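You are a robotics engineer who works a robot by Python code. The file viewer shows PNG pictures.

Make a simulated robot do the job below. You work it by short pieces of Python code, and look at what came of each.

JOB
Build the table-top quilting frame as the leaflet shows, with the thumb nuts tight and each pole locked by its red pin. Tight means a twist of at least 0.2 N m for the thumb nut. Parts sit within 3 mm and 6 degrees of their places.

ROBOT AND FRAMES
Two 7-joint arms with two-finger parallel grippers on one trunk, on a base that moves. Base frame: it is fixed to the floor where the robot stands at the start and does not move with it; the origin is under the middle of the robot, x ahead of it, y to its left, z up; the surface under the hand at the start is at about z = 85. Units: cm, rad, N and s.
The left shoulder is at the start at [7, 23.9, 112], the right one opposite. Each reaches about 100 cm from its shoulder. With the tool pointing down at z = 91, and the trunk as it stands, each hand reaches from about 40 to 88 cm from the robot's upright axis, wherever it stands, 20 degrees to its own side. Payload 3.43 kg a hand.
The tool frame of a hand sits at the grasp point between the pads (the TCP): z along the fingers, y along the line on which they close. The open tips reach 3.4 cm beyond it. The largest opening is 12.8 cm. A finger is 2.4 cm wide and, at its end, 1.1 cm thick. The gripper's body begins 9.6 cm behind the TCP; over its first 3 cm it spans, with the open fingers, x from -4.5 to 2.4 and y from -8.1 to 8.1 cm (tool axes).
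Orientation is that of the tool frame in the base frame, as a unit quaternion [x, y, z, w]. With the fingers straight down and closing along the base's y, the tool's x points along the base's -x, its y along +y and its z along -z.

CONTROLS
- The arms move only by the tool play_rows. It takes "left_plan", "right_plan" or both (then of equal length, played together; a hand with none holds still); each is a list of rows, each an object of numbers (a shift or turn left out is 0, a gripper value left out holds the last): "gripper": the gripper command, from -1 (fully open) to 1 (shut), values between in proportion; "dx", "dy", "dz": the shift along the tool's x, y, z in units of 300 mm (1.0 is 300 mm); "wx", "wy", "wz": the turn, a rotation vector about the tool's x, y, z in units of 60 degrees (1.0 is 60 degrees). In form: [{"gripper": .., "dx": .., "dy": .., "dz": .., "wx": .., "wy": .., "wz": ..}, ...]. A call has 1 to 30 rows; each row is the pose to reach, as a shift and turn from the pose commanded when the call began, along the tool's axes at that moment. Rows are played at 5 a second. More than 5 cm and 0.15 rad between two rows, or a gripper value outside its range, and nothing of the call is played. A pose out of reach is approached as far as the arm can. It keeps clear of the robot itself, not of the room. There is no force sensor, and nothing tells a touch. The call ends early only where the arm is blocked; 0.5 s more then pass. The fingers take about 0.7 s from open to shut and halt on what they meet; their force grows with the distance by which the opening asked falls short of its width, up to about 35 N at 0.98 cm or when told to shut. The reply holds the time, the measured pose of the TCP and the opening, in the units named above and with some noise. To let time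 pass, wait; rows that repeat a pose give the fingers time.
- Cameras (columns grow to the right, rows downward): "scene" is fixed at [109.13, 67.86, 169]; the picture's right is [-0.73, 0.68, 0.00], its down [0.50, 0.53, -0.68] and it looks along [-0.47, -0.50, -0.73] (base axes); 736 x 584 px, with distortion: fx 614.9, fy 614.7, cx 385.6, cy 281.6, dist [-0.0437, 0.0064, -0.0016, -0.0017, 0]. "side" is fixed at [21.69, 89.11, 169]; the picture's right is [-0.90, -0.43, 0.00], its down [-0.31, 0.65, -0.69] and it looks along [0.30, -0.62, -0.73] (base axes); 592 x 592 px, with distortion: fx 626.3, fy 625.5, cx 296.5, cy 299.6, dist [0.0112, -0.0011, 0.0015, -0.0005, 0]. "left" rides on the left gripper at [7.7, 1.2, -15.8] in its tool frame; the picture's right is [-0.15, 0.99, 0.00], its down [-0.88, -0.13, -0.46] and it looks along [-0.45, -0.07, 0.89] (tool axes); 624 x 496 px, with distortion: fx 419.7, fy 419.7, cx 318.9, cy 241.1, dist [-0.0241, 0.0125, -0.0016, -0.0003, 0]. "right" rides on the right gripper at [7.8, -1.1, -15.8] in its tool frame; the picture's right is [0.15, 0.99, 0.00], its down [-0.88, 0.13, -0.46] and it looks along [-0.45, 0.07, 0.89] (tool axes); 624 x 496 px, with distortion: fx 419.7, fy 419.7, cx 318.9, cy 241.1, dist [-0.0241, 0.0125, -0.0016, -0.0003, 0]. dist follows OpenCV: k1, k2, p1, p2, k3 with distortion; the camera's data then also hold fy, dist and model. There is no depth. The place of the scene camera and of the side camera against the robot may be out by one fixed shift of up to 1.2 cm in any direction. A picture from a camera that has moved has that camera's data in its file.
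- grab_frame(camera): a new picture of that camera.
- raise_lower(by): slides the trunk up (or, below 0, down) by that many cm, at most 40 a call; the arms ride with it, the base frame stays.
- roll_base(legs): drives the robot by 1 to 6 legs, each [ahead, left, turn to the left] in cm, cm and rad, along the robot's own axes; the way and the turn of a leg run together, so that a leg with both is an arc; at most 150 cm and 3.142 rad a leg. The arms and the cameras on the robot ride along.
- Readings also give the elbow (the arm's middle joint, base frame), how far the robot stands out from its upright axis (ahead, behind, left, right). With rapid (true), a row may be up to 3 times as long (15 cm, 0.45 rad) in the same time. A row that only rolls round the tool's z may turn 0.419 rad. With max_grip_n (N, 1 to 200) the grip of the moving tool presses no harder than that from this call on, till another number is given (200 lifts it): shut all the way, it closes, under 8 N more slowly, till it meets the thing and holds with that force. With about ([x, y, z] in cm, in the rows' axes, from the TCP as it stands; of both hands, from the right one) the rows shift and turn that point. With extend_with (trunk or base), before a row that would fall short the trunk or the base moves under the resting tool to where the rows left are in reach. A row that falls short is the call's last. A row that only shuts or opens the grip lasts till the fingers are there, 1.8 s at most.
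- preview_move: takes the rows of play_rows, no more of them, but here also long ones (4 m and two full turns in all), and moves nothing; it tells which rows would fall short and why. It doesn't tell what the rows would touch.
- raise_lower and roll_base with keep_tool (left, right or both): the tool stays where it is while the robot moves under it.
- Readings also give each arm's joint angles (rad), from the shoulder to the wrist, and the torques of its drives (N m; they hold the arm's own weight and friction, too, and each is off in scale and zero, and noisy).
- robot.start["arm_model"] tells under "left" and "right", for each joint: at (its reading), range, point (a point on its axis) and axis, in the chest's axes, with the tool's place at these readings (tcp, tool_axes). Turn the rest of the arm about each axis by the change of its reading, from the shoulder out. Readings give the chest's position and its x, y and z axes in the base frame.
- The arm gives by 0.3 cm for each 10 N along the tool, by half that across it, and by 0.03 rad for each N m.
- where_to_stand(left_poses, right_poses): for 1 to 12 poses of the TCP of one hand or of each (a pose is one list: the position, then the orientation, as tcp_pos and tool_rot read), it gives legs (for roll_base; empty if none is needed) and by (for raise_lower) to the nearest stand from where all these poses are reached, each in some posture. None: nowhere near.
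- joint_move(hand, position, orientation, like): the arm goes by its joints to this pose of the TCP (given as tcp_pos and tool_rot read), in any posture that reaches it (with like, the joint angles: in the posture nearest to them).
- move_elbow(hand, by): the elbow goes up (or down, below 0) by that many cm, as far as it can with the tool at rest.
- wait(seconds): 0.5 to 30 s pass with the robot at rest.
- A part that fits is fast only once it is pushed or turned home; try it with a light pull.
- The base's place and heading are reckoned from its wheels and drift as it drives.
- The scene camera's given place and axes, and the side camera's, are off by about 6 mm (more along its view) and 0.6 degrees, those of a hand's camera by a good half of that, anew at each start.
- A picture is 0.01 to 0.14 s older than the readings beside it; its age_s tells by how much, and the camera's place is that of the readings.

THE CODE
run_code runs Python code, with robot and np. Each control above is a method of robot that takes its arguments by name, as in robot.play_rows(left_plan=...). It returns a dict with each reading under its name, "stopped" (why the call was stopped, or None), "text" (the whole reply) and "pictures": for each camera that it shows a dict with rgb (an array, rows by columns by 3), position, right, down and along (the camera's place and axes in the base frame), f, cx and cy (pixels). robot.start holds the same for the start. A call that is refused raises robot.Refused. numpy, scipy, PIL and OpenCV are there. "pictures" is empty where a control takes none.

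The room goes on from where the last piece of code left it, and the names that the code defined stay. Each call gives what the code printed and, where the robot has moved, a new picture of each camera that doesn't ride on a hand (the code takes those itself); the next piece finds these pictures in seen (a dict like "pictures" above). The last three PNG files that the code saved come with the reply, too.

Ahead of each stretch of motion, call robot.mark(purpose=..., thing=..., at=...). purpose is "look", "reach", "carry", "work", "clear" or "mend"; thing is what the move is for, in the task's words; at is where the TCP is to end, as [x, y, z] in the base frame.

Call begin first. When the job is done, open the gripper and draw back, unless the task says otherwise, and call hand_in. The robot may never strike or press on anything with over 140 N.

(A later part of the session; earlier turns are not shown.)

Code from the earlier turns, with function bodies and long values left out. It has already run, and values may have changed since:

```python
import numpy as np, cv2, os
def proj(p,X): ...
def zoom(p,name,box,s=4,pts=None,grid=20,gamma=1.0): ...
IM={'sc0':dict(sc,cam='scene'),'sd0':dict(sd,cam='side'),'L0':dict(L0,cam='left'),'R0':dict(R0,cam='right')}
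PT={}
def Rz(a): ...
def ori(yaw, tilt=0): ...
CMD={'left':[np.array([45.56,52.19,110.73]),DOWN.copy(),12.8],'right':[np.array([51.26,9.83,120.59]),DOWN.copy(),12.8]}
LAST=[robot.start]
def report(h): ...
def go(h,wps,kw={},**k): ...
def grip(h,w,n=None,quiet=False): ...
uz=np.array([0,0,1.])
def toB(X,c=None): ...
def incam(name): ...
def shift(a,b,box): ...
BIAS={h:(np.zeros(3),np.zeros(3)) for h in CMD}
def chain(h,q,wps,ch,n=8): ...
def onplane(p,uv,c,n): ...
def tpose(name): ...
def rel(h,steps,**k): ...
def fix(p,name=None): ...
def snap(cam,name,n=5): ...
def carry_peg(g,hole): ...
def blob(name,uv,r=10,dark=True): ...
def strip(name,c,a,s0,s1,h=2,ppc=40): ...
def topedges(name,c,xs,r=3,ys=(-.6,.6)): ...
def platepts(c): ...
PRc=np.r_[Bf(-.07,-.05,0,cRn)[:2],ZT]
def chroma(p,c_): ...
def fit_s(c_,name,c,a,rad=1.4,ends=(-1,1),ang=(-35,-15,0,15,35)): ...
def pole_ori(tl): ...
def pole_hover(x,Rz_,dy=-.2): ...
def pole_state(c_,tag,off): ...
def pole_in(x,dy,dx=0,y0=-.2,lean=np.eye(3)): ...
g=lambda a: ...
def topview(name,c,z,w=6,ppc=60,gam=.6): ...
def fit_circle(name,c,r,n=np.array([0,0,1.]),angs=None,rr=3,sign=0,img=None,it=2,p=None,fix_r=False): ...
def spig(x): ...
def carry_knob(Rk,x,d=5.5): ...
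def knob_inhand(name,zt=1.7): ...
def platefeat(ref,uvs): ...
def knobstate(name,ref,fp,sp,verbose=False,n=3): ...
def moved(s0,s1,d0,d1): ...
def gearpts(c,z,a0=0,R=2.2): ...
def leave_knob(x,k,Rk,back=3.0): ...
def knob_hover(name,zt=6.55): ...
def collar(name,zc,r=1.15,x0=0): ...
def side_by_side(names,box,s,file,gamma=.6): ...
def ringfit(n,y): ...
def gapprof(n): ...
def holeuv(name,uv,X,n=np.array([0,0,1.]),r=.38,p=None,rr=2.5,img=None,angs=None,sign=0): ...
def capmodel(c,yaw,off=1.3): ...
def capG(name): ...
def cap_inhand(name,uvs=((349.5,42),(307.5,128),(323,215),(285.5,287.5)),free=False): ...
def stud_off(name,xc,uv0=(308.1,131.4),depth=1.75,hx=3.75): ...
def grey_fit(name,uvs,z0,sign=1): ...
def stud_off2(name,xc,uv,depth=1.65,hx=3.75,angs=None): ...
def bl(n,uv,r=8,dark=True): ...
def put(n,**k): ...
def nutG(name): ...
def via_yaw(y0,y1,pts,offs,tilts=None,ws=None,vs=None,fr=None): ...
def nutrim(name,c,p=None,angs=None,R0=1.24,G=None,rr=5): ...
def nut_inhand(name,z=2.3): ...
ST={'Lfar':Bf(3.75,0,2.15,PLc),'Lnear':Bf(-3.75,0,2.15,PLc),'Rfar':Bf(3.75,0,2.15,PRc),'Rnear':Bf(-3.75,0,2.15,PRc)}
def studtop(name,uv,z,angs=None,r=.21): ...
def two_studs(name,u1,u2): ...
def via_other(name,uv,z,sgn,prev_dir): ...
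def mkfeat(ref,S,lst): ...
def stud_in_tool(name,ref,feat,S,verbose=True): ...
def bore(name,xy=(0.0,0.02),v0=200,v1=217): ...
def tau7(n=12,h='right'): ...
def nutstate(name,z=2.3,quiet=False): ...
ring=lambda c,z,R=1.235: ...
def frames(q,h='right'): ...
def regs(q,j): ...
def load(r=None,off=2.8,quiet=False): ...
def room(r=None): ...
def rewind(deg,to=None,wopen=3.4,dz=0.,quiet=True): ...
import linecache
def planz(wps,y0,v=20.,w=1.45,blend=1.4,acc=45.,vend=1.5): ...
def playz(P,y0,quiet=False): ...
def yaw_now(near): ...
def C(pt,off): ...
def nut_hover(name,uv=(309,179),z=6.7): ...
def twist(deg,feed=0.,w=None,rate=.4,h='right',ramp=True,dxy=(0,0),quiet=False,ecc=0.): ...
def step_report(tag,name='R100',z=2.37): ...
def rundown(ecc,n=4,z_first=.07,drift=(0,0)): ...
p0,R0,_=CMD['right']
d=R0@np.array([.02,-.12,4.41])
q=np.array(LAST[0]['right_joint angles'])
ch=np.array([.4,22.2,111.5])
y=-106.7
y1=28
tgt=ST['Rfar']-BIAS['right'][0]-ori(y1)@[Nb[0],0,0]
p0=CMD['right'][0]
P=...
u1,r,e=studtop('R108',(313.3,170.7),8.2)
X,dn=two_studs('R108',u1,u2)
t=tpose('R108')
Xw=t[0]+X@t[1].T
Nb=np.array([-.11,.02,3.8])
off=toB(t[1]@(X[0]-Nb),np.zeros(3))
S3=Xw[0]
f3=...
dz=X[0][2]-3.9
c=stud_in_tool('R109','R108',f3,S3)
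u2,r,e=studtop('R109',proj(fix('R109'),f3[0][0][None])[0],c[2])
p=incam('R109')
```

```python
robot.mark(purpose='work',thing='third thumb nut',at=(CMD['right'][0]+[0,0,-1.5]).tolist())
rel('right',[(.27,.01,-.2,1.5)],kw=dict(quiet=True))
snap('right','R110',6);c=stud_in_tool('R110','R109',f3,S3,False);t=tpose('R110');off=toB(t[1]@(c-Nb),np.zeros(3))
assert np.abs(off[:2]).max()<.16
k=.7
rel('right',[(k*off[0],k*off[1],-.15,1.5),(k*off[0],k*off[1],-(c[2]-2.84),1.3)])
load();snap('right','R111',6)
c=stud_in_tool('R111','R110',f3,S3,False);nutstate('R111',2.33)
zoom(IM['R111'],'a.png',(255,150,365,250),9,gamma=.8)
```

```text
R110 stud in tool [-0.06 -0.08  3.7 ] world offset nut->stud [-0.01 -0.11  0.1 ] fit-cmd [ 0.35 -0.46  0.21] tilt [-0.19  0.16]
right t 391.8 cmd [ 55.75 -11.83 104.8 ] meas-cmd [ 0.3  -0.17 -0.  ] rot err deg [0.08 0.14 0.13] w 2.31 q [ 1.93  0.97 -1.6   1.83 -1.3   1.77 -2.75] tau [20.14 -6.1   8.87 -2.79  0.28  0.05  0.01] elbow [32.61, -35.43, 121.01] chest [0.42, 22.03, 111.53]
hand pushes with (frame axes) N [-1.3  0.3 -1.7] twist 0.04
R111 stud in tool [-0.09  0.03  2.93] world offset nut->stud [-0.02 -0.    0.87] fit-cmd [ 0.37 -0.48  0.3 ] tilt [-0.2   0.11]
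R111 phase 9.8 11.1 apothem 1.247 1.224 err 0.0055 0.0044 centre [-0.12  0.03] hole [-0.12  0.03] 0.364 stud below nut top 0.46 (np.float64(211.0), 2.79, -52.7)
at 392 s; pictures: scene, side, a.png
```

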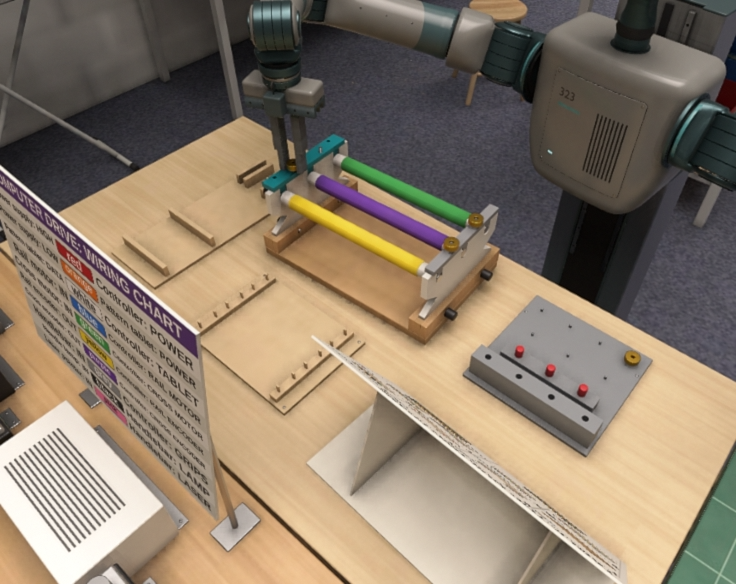

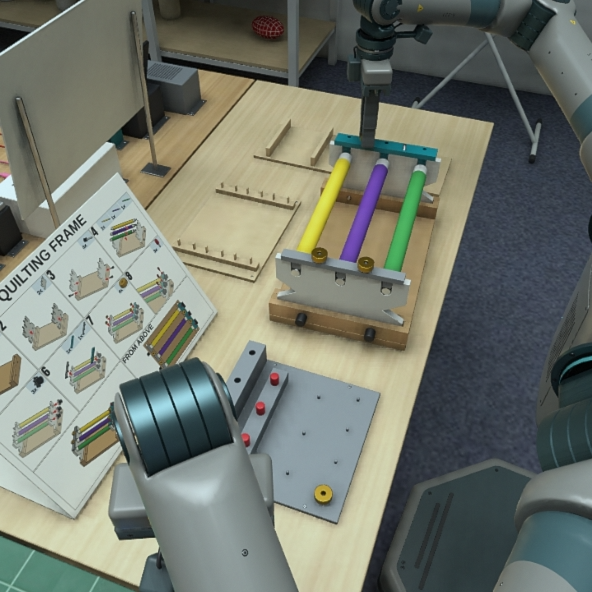

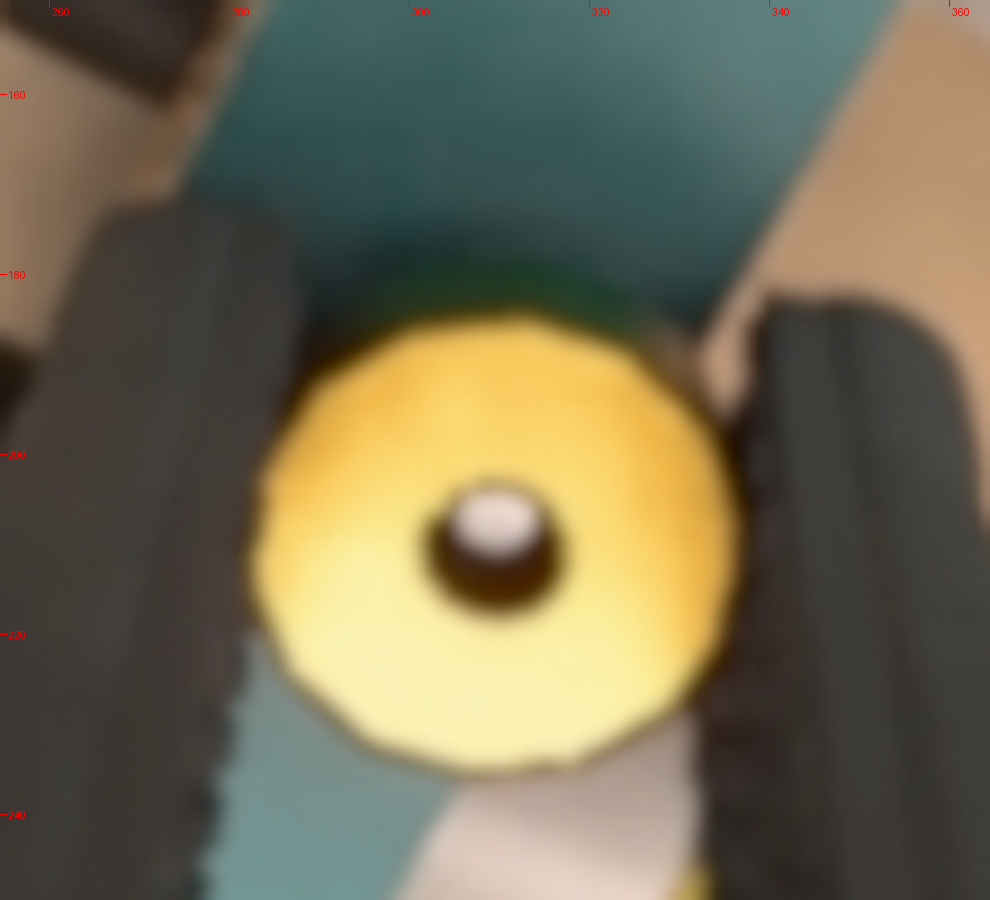

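```python
ax,s,ok=rundown(-.12,z_first=.1);print(ax,ok)
snap('side','D95',4);snap('scene','S95',4);print('R plate',shift('S79','S95',(262,190,285,228)),'base',shift('S60','S95',(400,310,450,345)),shift('S79','S95',(262,228,290,262)))
```

```text
stroke 1 f [ 1.2 -0.1 -4. ] twist 0.09 yaw lag 0.26 w 2.31 phase 8.5 hole [-0.14  0.02] depth 0.37 q7 2.653
  regrip f [ 0.4 -0.6 -1.7] twist -0.01 yaw lag 0.24 w 2.31 phase -8.2 hole [-0.02  0.02] depth 0.39 q7 -2.754
stroke 2 f [ 1.  -0.5 -3.6] twist 0.05 yaw lag 0.17 w 2.31 phase -8.2 hole [-0.03  0.02] depth 0.3 q7 2.658
  regrip f [-0.6  0.4 -1.8] twist 0.05 yaw lag 0.13 w 2.31 phase -2.3 hole [0.01 0.03] depth 0.31 q7 -2.749
stroke 3 f [ 1.3 -0.6 -0.9] twist 0.03 yaw lag 0.07 w 2.31 phase -3.1 hole [-0.    0.03] depth 0.22 q7 2.66
  regrip f [ 0.3 -0.5  0.6] twist -0.06 yaw lag 0.24 w 2.32 phase 3.4 hole [-0.01  0.03] depth 0.18 q7 -2.752
stroke 4 f [ 3.7 -2.1 -0.2] twist 0.05 yaw lag 0.01 w 2.32 phase 2.3 hole [-0.01  0.02] depth 0.08 q7 2.66
  regrip f [ 0.6 -0.6  0.3] twist -0.07 yaw lag 0.13 w 2.32 phase 10.2 hole [-0.04  0.03] depth 0.09 q7 -2.751
[ 55.92 -11.74 104.6 ] True
R plate (array([-0.12,  0.12]), 0.966) base (array([0.  , 0.12]), 0.996) (array([0.  , 0.12]), 0.992)
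at 425 s; pictures: scene, side
```

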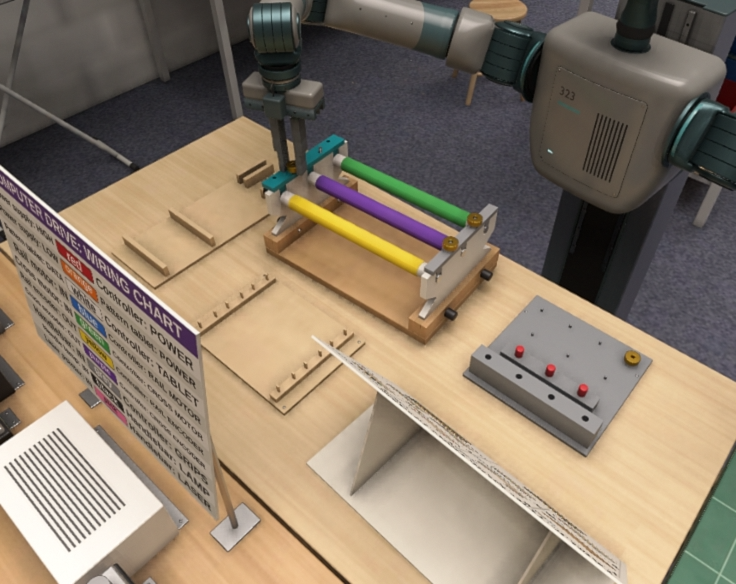

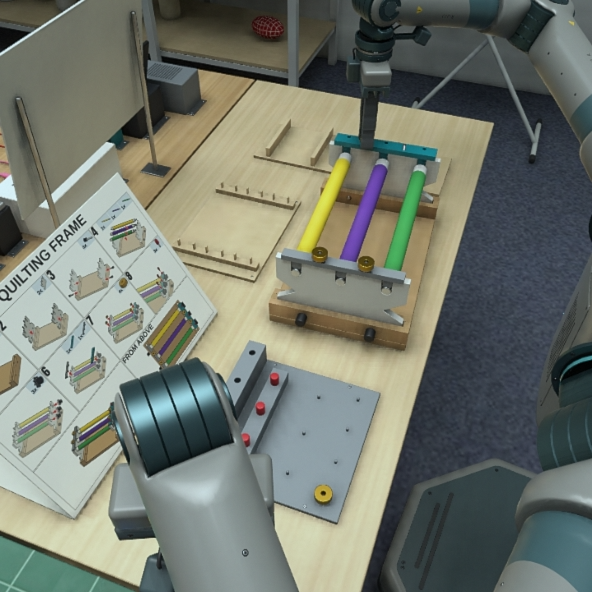

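```python
def tighten(s,first=275):
    ecc=float(s['h'][0]);ph0=s['ph']
    twist(first,.04,ecc=ecc,quiet=True);tot=first;s=step_report(tot)
    for i in range(3):
        slip=(ph0-s['ph']+4)%25.714-4
        if s['tw']>.37 or slip>5 or s['w']>2.42 or room()[0]<25:break
        twist(22,0,ecc=ecc,quiet=True,ramp=False,rate=.2);tot+=22;s=step_report(tot)
    print(room());return tot,s
tot,s=tighten(s)
```

```text
275 f [ 4.7 -1.5 -1.7] twist 0.44 yaw lag 0.83 w 2.32 phase 7.3 hole [-0.07  0.02] depth 0.05 q7 1.97
[  59.99 -289.97]
at 428 s; pictures: scene, side
```

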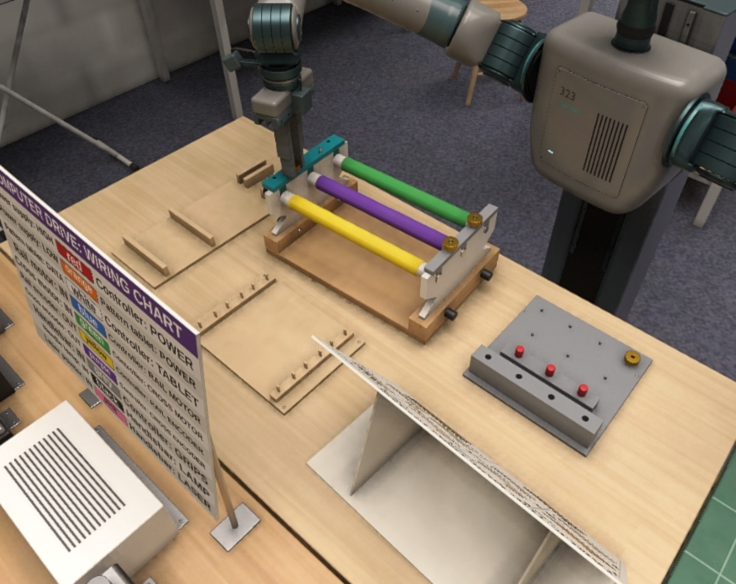

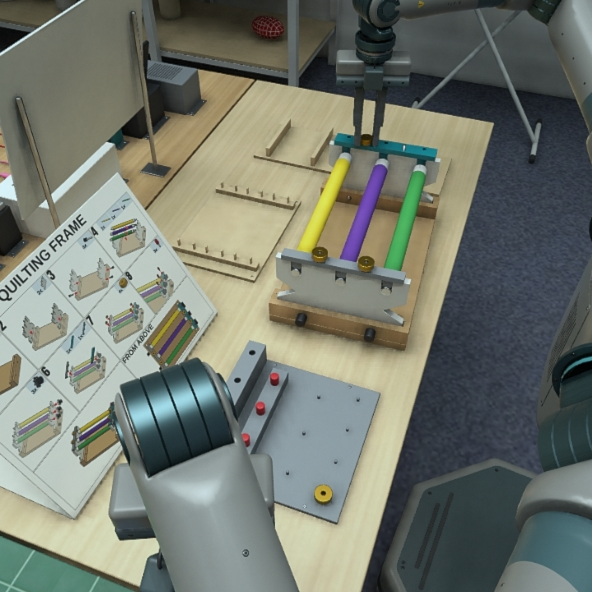

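```python
y=yaw_now(-247);print(y)
robot.mark(purpose='clear',thing='third thumb nut',at=(CMD['right'][0]+[0,0,3]).tolist())
grip('right',3.5,quiet=True)
BIAS['right']=(np.array([.4,-.42,0]),np.zeros(3));p0=CMD['right'][0];n=PT['n4'];yN=-106.7
P=planz([(p0+[0,0,3],y+8,3.6,10),(np.array([52,-2,109.5]),y+(yN-y)*.25,3.6),(np.array([42,30,109.]),y+(yN-y)*.75,3.6),(C(n+[.5,-2.5,11],2.3),yN-4,3.6),(C(n+[0,0,7],2.3),yN),(C(n+[0,0,4.5],2.3),yN,3.6,10)],y,w=.71)
print(len(P),np.abs(np.diff(P[:,3])).max())
robot.mark(purpose='reach',thing='fourth thumb nut',at=(n+[0,0,2.3]).tolist())
playz(P,y)
snap('right','R112',6)
zoom(IM['R112'],'a.png',(0,0,624,496),2,gamma=.8)
snap('scene','S96',8);zoom(IM['S96'],'b.png',(250,120,360,230),8)
c,c2,ph=nut_hover('R112',z=6.8)
```

```text
-247.0
24 7.9363765439932195
Traceback (most recent call last):
  File "code175", line 8, in <module>
    playz(P,y)
    ~~~~~^^^^^
  File "code159", line 25, in playz
    if 'every row is in reach' not in pv['text']:raise RuntimeError(pv['text'])
                                                 ^^^^^^^^^^^^^^^^^^^^^^^^^^^^^^
RuntimeError: right hand would fall short: row 23, 24 (row 23: joint 2 at its end (1 is at the shoulder); short by 1.8 cm and 0.017 rad; the last pose is in reach with the trunk moved by 20.0 cm; with extend_with the robot looks for a place from which the rows are in reach)
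at 429 s; pictures: scene, side
```

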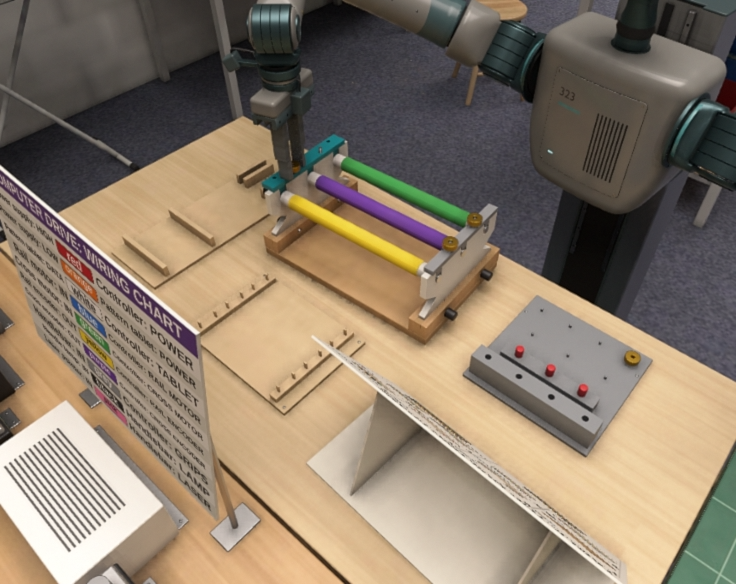

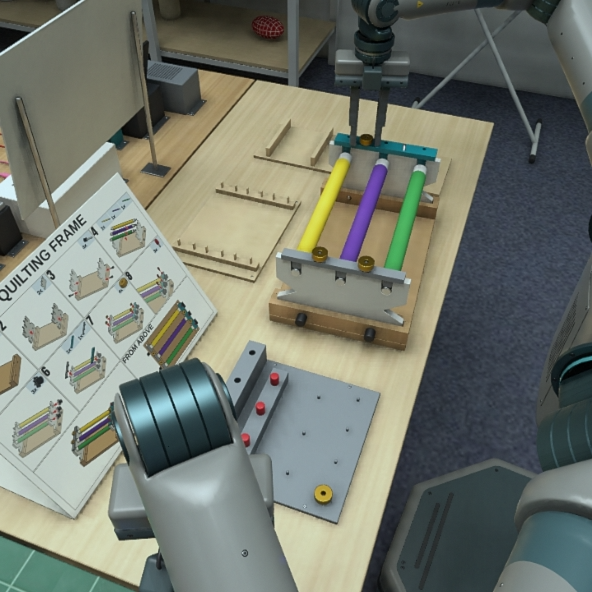

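```python
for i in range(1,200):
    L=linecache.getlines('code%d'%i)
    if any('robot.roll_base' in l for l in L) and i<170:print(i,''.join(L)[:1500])
q=np.array(LAST[0]['right_joint angles'])
for dy in (0,5,7,9):
    c_=np.array([.4,22.1+dy,111.6]);print('dy',dy)
    chain('right',q,[('s',CMD['right'][0]+[0,dy,5],ori(-240)),('m',np.array([42,30,109.]),ori(-140)),('n4',PT['n4']+[-.4,.4,2.3],ori(-106.7)),('m',np.array([44,15,111.]),ori(-25)),('Rn',ST['Rnear']+[0,0,3],ori(30))],c_)
```

```text
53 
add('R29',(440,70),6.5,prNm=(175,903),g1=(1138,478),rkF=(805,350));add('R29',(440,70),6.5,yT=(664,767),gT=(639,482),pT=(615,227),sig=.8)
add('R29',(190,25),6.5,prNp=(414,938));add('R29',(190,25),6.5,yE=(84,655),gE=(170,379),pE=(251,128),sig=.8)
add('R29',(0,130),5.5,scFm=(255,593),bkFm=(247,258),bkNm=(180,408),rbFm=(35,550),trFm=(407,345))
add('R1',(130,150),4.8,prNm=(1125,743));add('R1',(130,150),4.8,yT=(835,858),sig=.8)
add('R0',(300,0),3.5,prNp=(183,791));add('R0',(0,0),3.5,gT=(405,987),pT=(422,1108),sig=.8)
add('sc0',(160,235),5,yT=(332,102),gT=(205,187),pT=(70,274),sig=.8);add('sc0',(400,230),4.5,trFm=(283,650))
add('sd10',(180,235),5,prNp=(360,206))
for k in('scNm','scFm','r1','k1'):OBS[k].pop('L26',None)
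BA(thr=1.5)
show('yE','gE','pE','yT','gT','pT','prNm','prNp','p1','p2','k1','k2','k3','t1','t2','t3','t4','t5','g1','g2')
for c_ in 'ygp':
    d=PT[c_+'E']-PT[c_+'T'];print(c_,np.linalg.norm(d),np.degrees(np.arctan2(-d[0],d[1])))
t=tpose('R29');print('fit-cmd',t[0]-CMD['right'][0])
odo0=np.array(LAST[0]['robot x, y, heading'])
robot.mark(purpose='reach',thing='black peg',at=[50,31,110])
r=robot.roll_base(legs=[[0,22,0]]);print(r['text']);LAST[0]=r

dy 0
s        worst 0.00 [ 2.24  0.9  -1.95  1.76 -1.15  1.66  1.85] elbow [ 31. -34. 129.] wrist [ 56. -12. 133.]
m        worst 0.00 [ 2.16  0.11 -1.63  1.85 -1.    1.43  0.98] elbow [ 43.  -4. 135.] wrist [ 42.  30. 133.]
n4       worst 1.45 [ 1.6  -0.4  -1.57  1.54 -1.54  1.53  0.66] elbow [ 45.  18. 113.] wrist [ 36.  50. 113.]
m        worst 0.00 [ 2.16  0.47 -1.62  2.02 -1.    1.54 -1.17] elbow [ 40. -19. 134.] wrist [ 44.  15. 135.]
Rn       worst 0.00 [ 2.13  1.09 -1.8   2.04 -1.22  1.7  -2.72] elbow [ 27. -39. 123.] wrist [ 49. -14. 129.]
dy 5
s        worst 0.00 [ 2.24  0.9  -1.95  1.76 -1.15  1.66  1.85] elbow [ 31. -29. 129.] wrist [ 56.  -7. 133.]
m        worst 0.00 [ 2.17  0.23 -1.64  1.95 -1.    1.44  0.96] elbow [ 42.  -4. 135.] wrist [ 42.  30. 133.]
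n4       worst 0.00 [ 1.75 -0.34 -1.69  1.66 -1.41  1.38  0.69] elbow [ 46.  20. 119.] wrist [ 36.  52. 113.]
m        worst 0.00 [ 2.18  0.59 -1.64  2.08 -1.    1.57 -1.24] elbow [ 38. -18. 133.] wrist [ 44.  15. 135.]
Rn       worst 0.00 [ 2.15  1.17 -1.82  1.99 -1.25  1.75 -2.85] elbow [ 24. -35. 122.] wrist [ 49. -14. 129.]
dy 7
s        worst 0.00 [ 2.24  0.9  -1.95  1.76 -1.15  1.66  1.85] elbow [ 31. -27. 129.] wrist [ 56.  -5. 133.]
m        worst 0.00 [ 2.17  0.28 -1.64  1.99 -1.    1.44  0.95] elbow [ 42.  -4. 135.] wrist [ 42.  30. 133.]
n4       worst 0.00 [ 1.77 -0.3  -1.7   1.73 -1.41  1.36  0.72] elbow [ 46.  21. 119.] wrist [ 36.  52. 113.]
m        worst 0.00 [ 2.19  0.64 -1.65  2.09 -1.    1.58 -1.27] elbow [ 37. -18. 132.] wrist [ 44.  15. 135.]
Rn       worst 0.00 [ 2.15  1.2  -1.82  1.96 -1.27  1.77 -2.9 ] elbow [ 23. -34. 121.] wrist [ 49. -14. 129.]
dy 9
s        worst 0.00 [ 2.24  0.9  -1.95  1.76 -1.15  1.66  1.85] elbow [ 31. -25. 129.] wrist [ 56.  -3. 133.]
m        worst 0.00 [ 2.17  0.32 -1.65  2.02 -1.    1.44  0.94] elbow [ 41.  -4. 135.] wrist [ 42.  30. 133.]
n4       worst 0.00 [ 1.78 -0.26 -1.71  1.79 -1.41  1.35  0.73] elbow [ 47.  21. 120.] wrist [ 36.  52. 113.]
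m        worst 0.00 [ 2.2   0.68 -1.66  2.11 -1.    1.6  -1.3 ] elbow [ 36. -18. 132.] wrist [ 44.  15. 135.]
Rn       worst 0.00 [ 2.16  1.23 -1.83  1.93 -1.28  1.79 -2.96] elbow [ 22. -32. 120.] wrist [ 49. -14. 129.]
at 429 s; pictures: none, as the robot has not moved
```

```python
robot.mark(purpose='reach',thing='fourth thumb nut',at=(n+[0,0,2.3]).tolist())
p0=CMD['right'][0]
playz(planz([(p0+[0,0,2.5],y+4,3.6,10),(p0+[-.3,1,4.8],y+16,3.6,12)],y,w=.71,blend=.8,vend=4),y,quiet=True);y+=16
odo0=np.array(LAST[0]['robot x, y, heading'])
r=robot.roll_base(legs=[[0,6,0]]);LAST[0]=r;print(r['stopped'])
odo1=np.array(r['robot x, y, heading']);print(odo0,odo1)
dth=np.degrees(odo1[2]-odo0[2]);Rr=Rz(dth)
for h in CMD:
    CMD[h][0]=Rr@(CMD[h][0]-[odo0[0],odo0[1],0])+[odo1[0],odo1[1],0];CMD[h][1]=Rr@CMD[h][1];report(h)
y=yaw_now(y);print(y)
```

```text
None
[-0.17 22.21  0.01] [-0.29 27.97  0.01]
left t 432.7 cmd [ 39.05  78.08 108.  ] meas-cmd [ 0.38 -0.03  0.16] rot err deg [ 0.01  0.26 -0.45] w 4.51 q [ 2.12  1.45 -1.56  2.05  1.91 -2.02 -0.37] tau [ 12.23 -11.74   8.14  -1.94  -0.08  -0.18  -0.03] elbow [13.86, 94.33, 116.19] chest [0.28, 28.11, 111.66]
right t 432.7 cmd [ 55.64  -4.79 109.36] meas-cmd [ 0.19 -0.05 -0.01] rot err deg [ 0.    0.   -0.16] w 3.52 q [ 2.25  0.9  -1.96  1.79 -1.14  1.65  1.71] tau [19.96 -9.66  9.05 -4.64  0.04 -0.18 -0.08] elbow [30.36, -27.25, 129.45] chest [0.28, 28.11, 111.66]
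-230.77081688194764
at 433 s; pictures: scene, side
```

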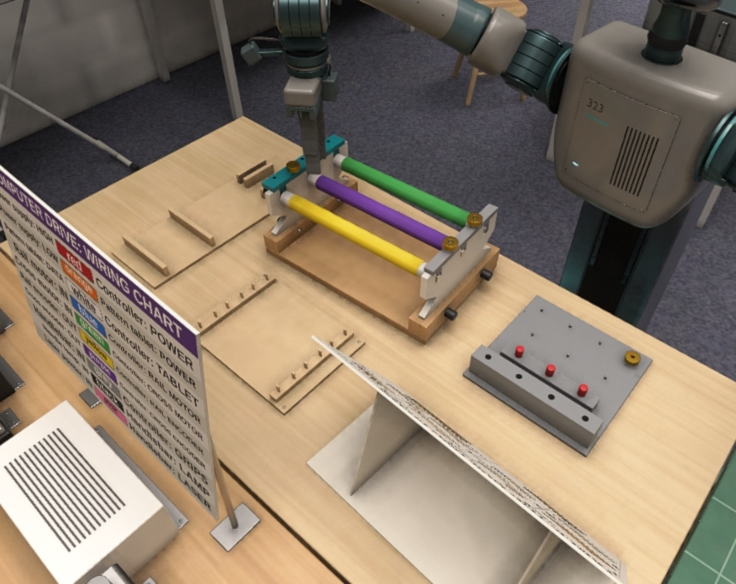

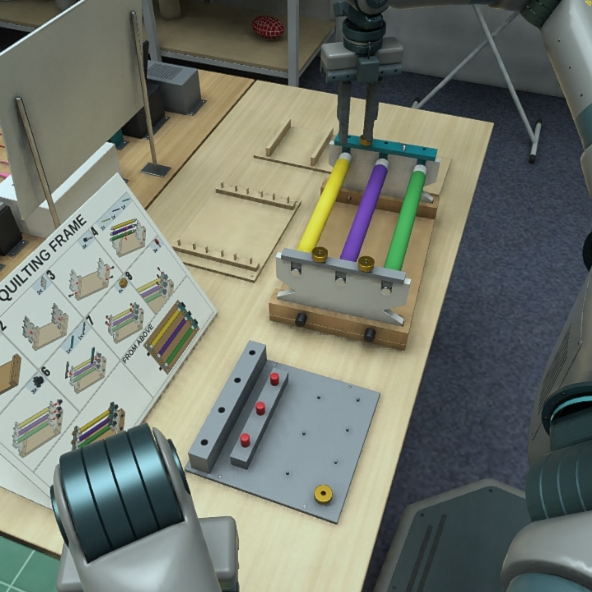

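```python
BIAS['right']=(np.array([.45,-.42,0]),np.zeros(3))
P=planz([(np.array([42,30,109.]),y+(yN-y)*.7,3.6),(C(n+[.5,-2.5,11],2.3),yN-4,3.6),(C(n+[0,0,7],2.3),yN),(C(n+[0,0,4.5],2.3),yN,3.6,10)],y,w=.71)
print(len(P),np.abs(np.diff(P[:,3])).max())
playz(P,y)
snap('right','R112',6)
zoom(IM['R112'],'a.png',(0,0,624,496),2,gamma=.8)
snap('scene','S96',8);zoom(IM['S96'],'b.png',(250,120,360,230),8)
c,c2,ph=nut_hover('R112',z=6.8)
```

```text
21 7.916416900889516
right t 438.0 cmd [35.61 52.04 93.65] meas-cmd [0.4  0.04 0.06] rot err deg [-0.05 -0.32 -0.13] w 3.52 q [ 1.9  -0.3  -1.67  1.7  -1.29  1.35  0.68] tau [21.75  7.39  9.91 -3.99  0.06 -0.08 -0.05] elbow [45.08, 19.97, 124.06] chest [0.33, 28.28, 111.62]
R112 centre [-0.4  -0.05  6.8 ] apothem 1.222 phase 3.0 0.0068 scaled [-0.39 -0.05  6.76]
at 438 s; pictures: scene, side, a.png, b.png
```

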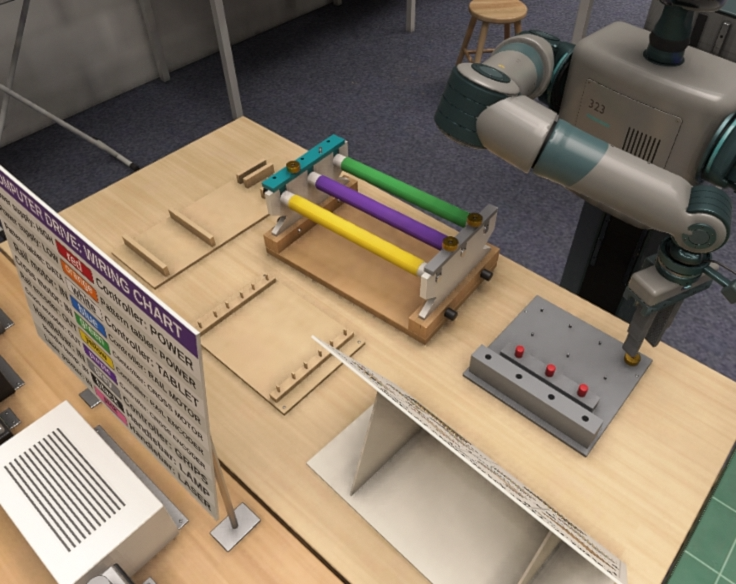

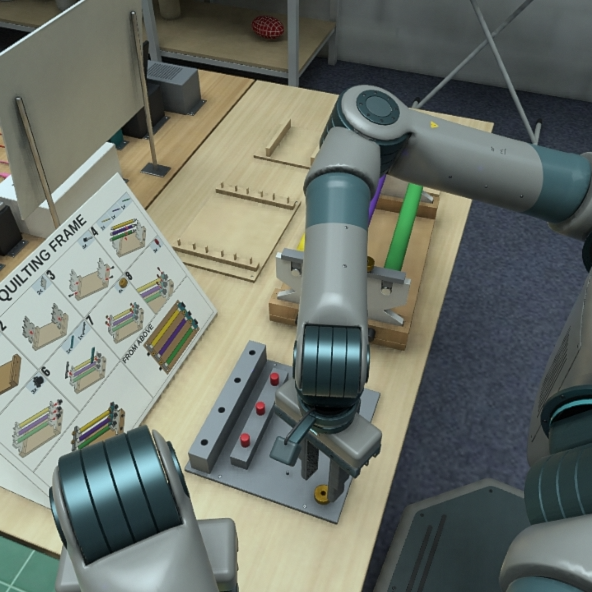

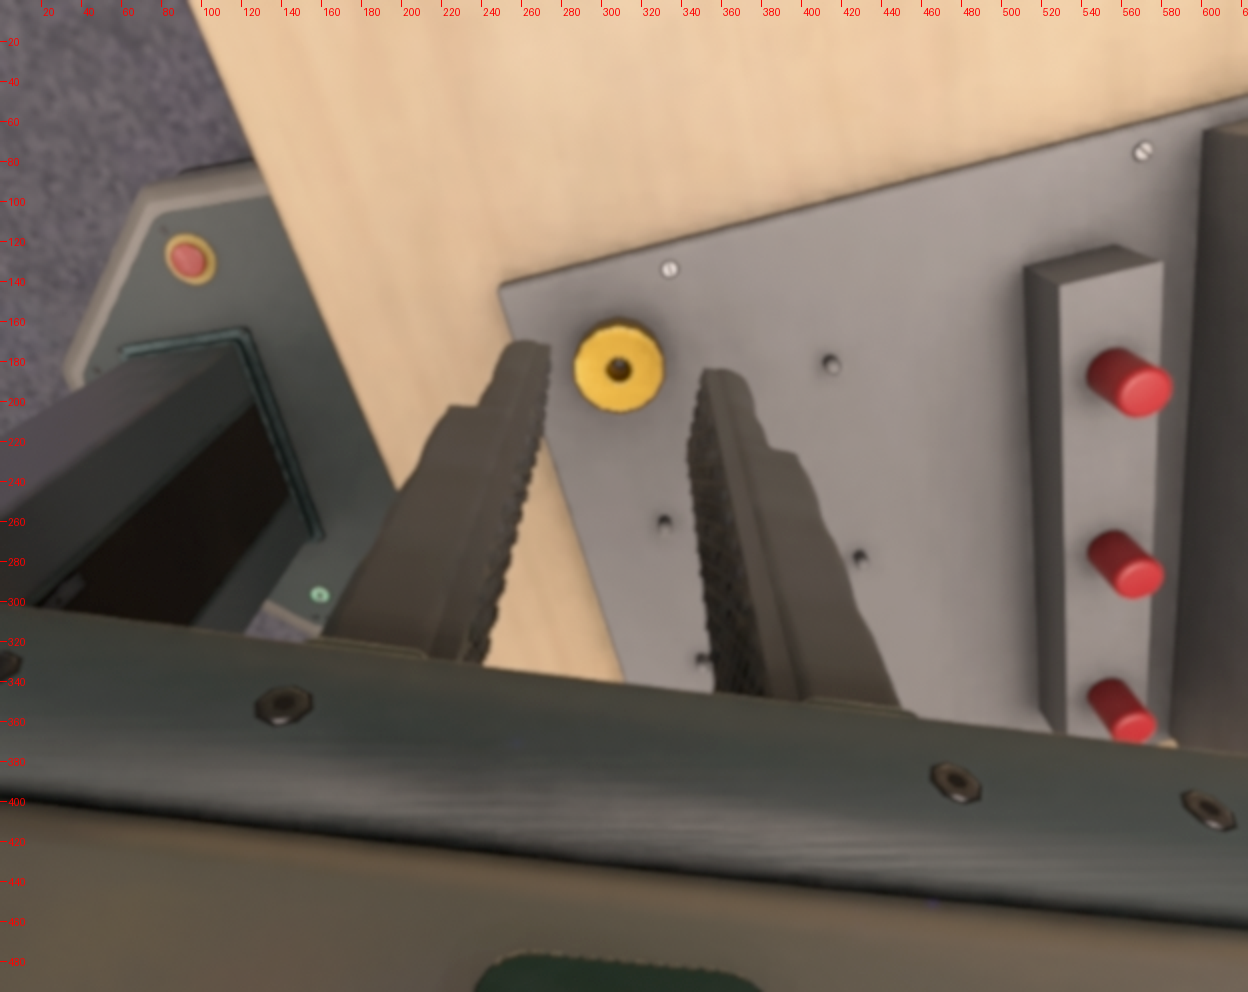

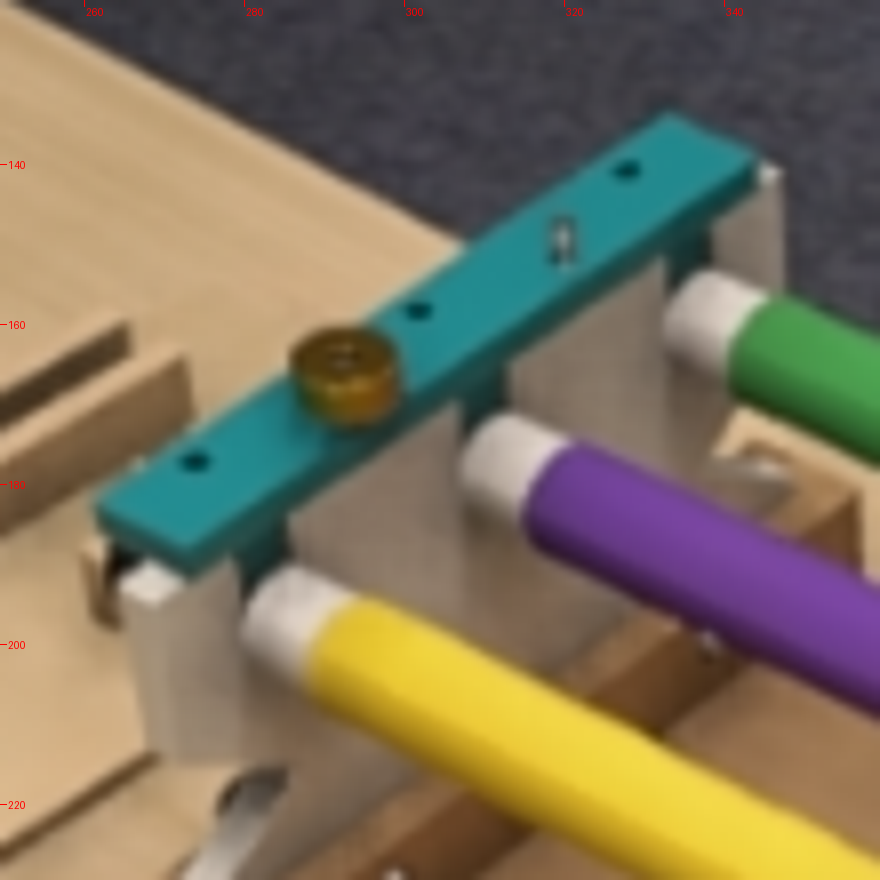

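```python
p0,R0,_=CMD['right'];d=R0@np.array([-.33,-.05,4.41])
go('right',[(p0+d*[1,1,.55],None,3.4,8),(p0+d,None,3.3,5)],blend=.5,kw=dict(quiet=True))
grip('right',0)
snap('right','R113',6);nc=nut_inhand('R113',2.37);nutstate('R113',2.37)
print('true bias',PT['n4']+[0,0,nc[2]]-ori(yN)@[nc[0],nc[1],0]-CMD['right'][0])
```

```text
right t 440.2 cmd [35.46 51.74 89.24] meas-cmd [ 0.4   0.01 -0.12] rot err deg [-0.05 -0.32 -0.13] w 2.32 q [ 1.84 -0.31 -1.74  1.73 -1.36  1.29  0.71] tau [21.27  6.37  9.55 -3.54  0.01 -0.05 -0.11] elbow [45.52, 20.43, 122.03] chest [0.34, 28.28, 111.62]
R113 rim centre [-0.08  0.02  2.37] apothem 1.226 phase 3.1 err 0.0053 | hole [-0.08  0.02  2.37] 0.364 | scaled [-0.04  0.02  2.28] [-0.05  0.02  2.28]
R113 phase 3.0 3.1 apothem 1.233 1.226 err 0.0034 0.0049 centre [-0.08  0.03] hole [-0.08  0.02] 0.365 stud below nut top 0.81 (np.float64(207.1), 3.18, -7.8)
true bias [ 0.58 -0.07 -0.11]
at 440 s; pictures: scene, side
```

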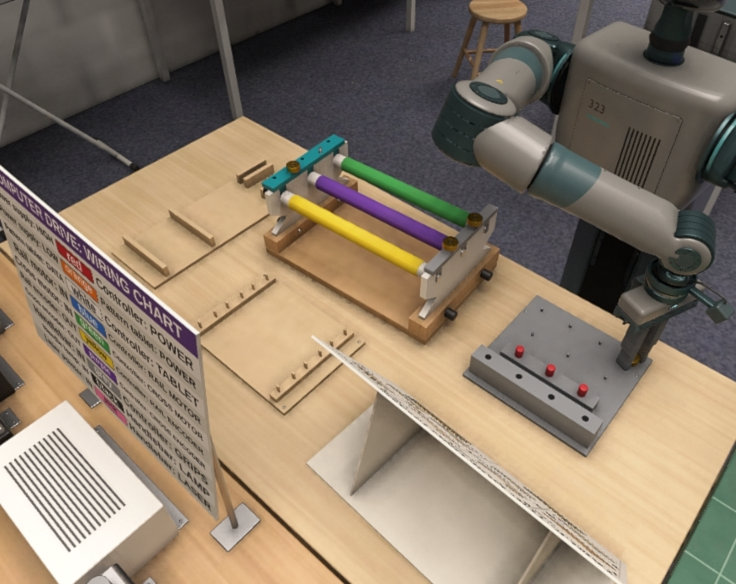

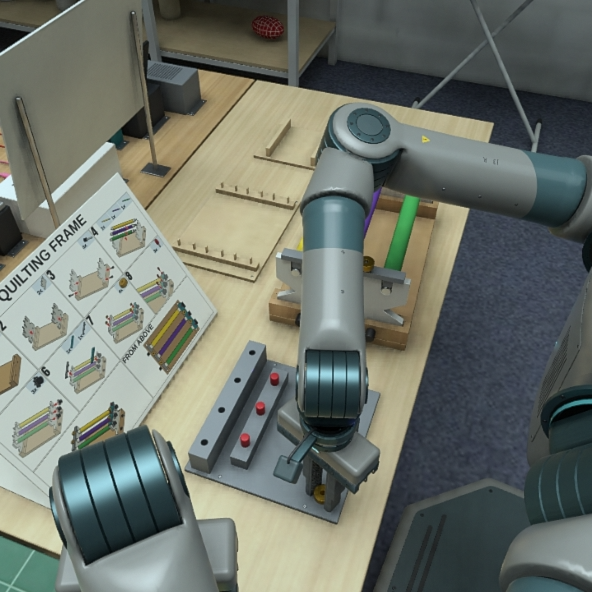

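```python
Nb=np.array([-.07,.02,3.8]);y=-106.7;y1=24
tgt=np.array([48.6,-13.24,0])-ori(y1)@[Nb[0],0,0]
p0=CMD['right'][0]
P=planz([(p0+[0,0,2.5],y,0,7),(np.array([36.8,46,107.]),y+(y1-y)*.22),(np.array([40,29,111.]),y+(y1-y)*.45),(np.r_[tgt[:2]+[-1,4],111.5],y+(y1-y)*.97),(np.r_[tgt[:2],111.3],y1),(np.r_[tgt[:2],110.2],y1,0,8)],y,w=.71)
print(len(P),np.abs(np.diff(P[:,3])).max())
robot.mark(purpose='carry',thing='fourth thumb nut',at=np.r_[tgt[:2],105.0].tolist())
playz(P,y);print(room())
snap('right','R114',6);nutstate('R114',2.33)
zoom(IM['R114'],'a.png',(0,0,624,496),2,gamma=.8,pts=proj(fix('R114'),np.array([ST['Rfar'],ST['Rnear']])))
zoom(IM['R114'],'b.png',(280,140,345,205),12,gamma=.9,grid=10)
```

```text
24 6.835584542049915
right t 446.3 cmd [ 48.54 -13.27 110.2 ] meas-cmd [ 0.25 -0.02 -0.02] rot err deg [ 0.02 -0.11 -0.1 ] w 2.32 q [ 2.02  1.17 -1.51  1.92 -1.23  1.94 -2.74] tau [16.12 -7.95  9.12 -2.73  0.   -0.15 -0.01] elbow [25.43, -33.73, 120.85] chest [0.25, 28.04, 111.84]
[330.02 -10.03]
R114 phase 3.3 4.1 apothem 1.256 1.215 err 0.0068 0.0046 centre [-0.09  0.03] hole [-0.09  0.03] 0.362 stud below nut top 0.96 (np.float64(206.5), 3.29, -35.2)
at 446 s; pictures: scene, side, a.png, b.png
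```

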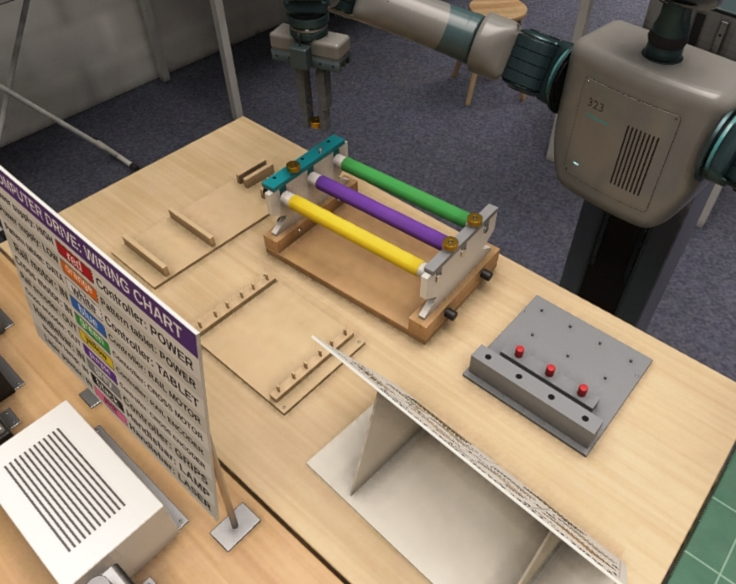

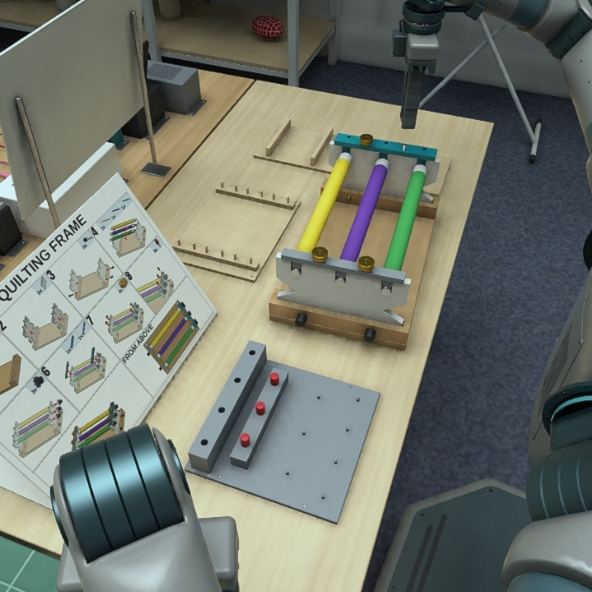

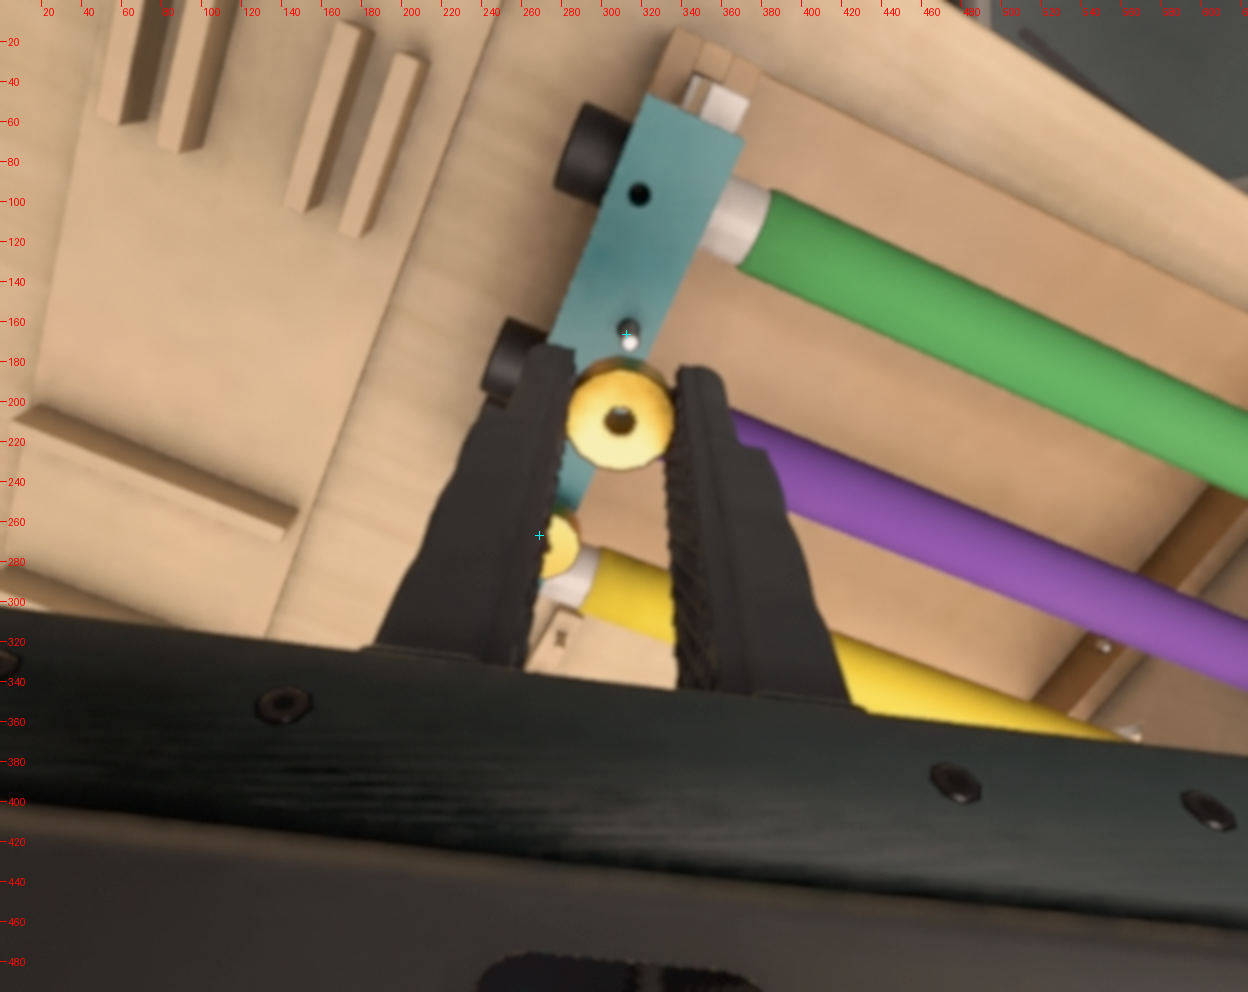

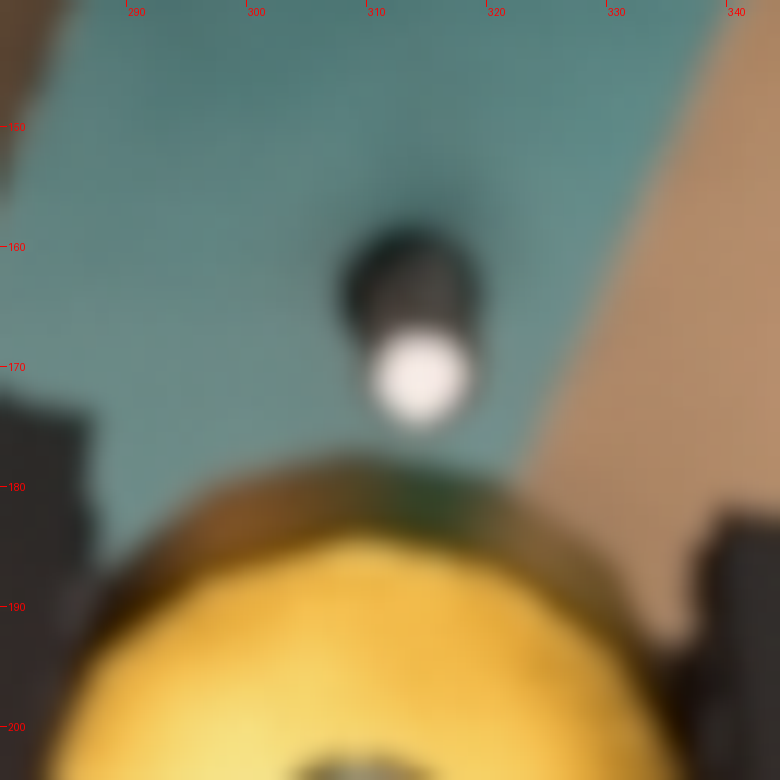

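```python
import inspect
Nb=np.array([-.09,.02,3.8])
u1,r,e=studtop('R114',(314.4,170.8),8.2);print(u1,r,e)
X=onplane(incam('R114'),np.array([u1]),np.array([0,0,8.2]),np.array([0,0,1.]))[0]
t=tpose('R114');S4=t[0]+t[1]@X
off=toB(t[1]@(X-Nb),np.zeros(3));print(X,S4,off, toB(S4,PRc))
lst=[((319,96.5),-1.1),((323,46.5),-1.1),((371.5,70),-1.1),((374,50),-2.1),((291,51),-3.6),((276,92),-3.6),((254,158),-3.6),((385,93),-4.2),((367,131),-4.2)]
f4=mkfeat('R114',S4,lst)
zoom(IM['R114'],'a.png',(220,20,420,300),4,pts=[u1]+[l[0] for l in lst])
```

```text
[314.55 170.84] 0.207 0.006
[-0.01  0.19  8.2 ] [ 48.75 -13.37 102.15] [-0.1   0.16 -4.4 ] [-3.62  0.16  2.35]
at 446 s; pictures: a.png
```

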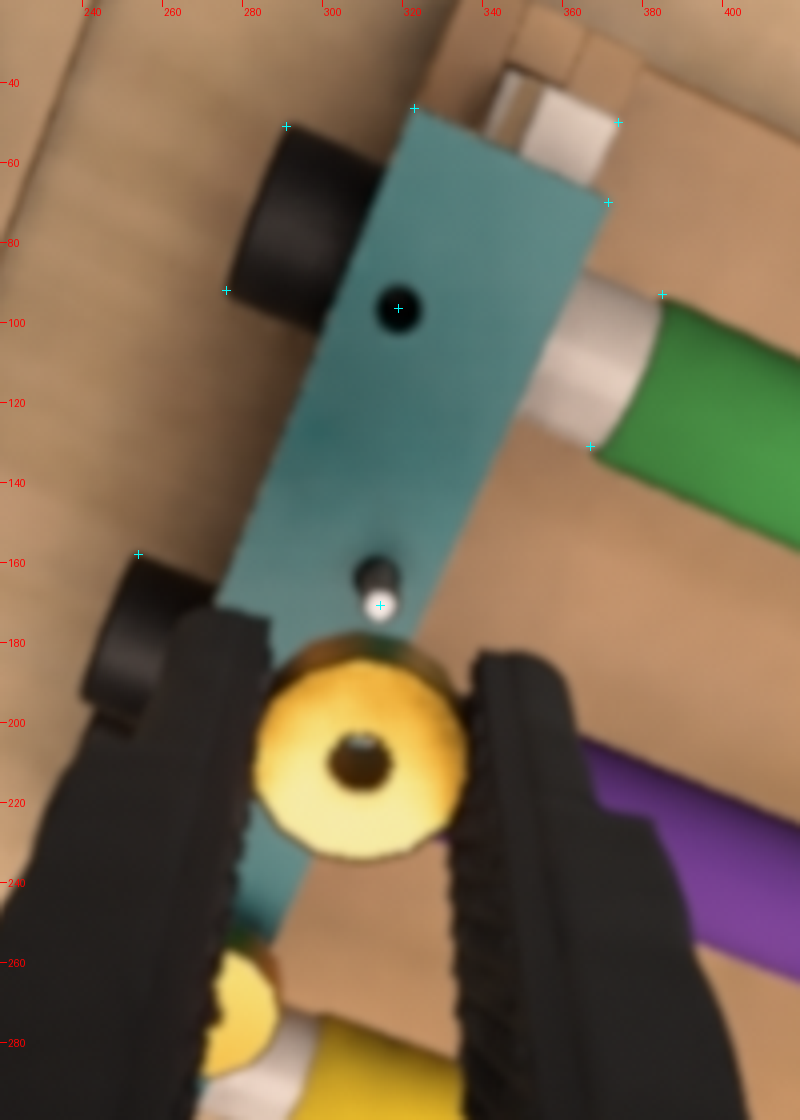

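```python
robot.mark(purpose='carry',thing='thumb nut',at=[48.4,-13.1,105.9])
ox,oy=off[:2]
rel('right',[(ox,oy,-2.2,6),(ox,oy,-4.25,4)],kw=dict(quiet=True))
snap('right','R115',5);c=stud_in_tool('R115','R114',f4,S4);load()
zoom(IM['R115'],'a.png',(220,20,420,300),4)
```

```text
reloc R115 9 pts; corr [ 0.09  0.04 -0.32] [-0.02 -0.01 -0.  ] res [[0.1, -0.6], [-0.4, -0.5], [0.5, 0.5], [0.1, -0.3], [0.1, 0.2], [0.3, 0.2], [-0.5, 0.8], [-0.1, 0.1], [-0.4, -0.1]]
R115 stud in tool [-0.19 -0.06  4.01] world offset nut->stud [ 0.11 -0.05 -0.21] fit-cmd [ 0.13 -0.28  0.21] tilt [0.19 0.1 ]
hand pushes with (frame axes) N [-0.  -0.1 -0.4] twist 0.0
at 448 s; pictures: scene, side, a.png
```

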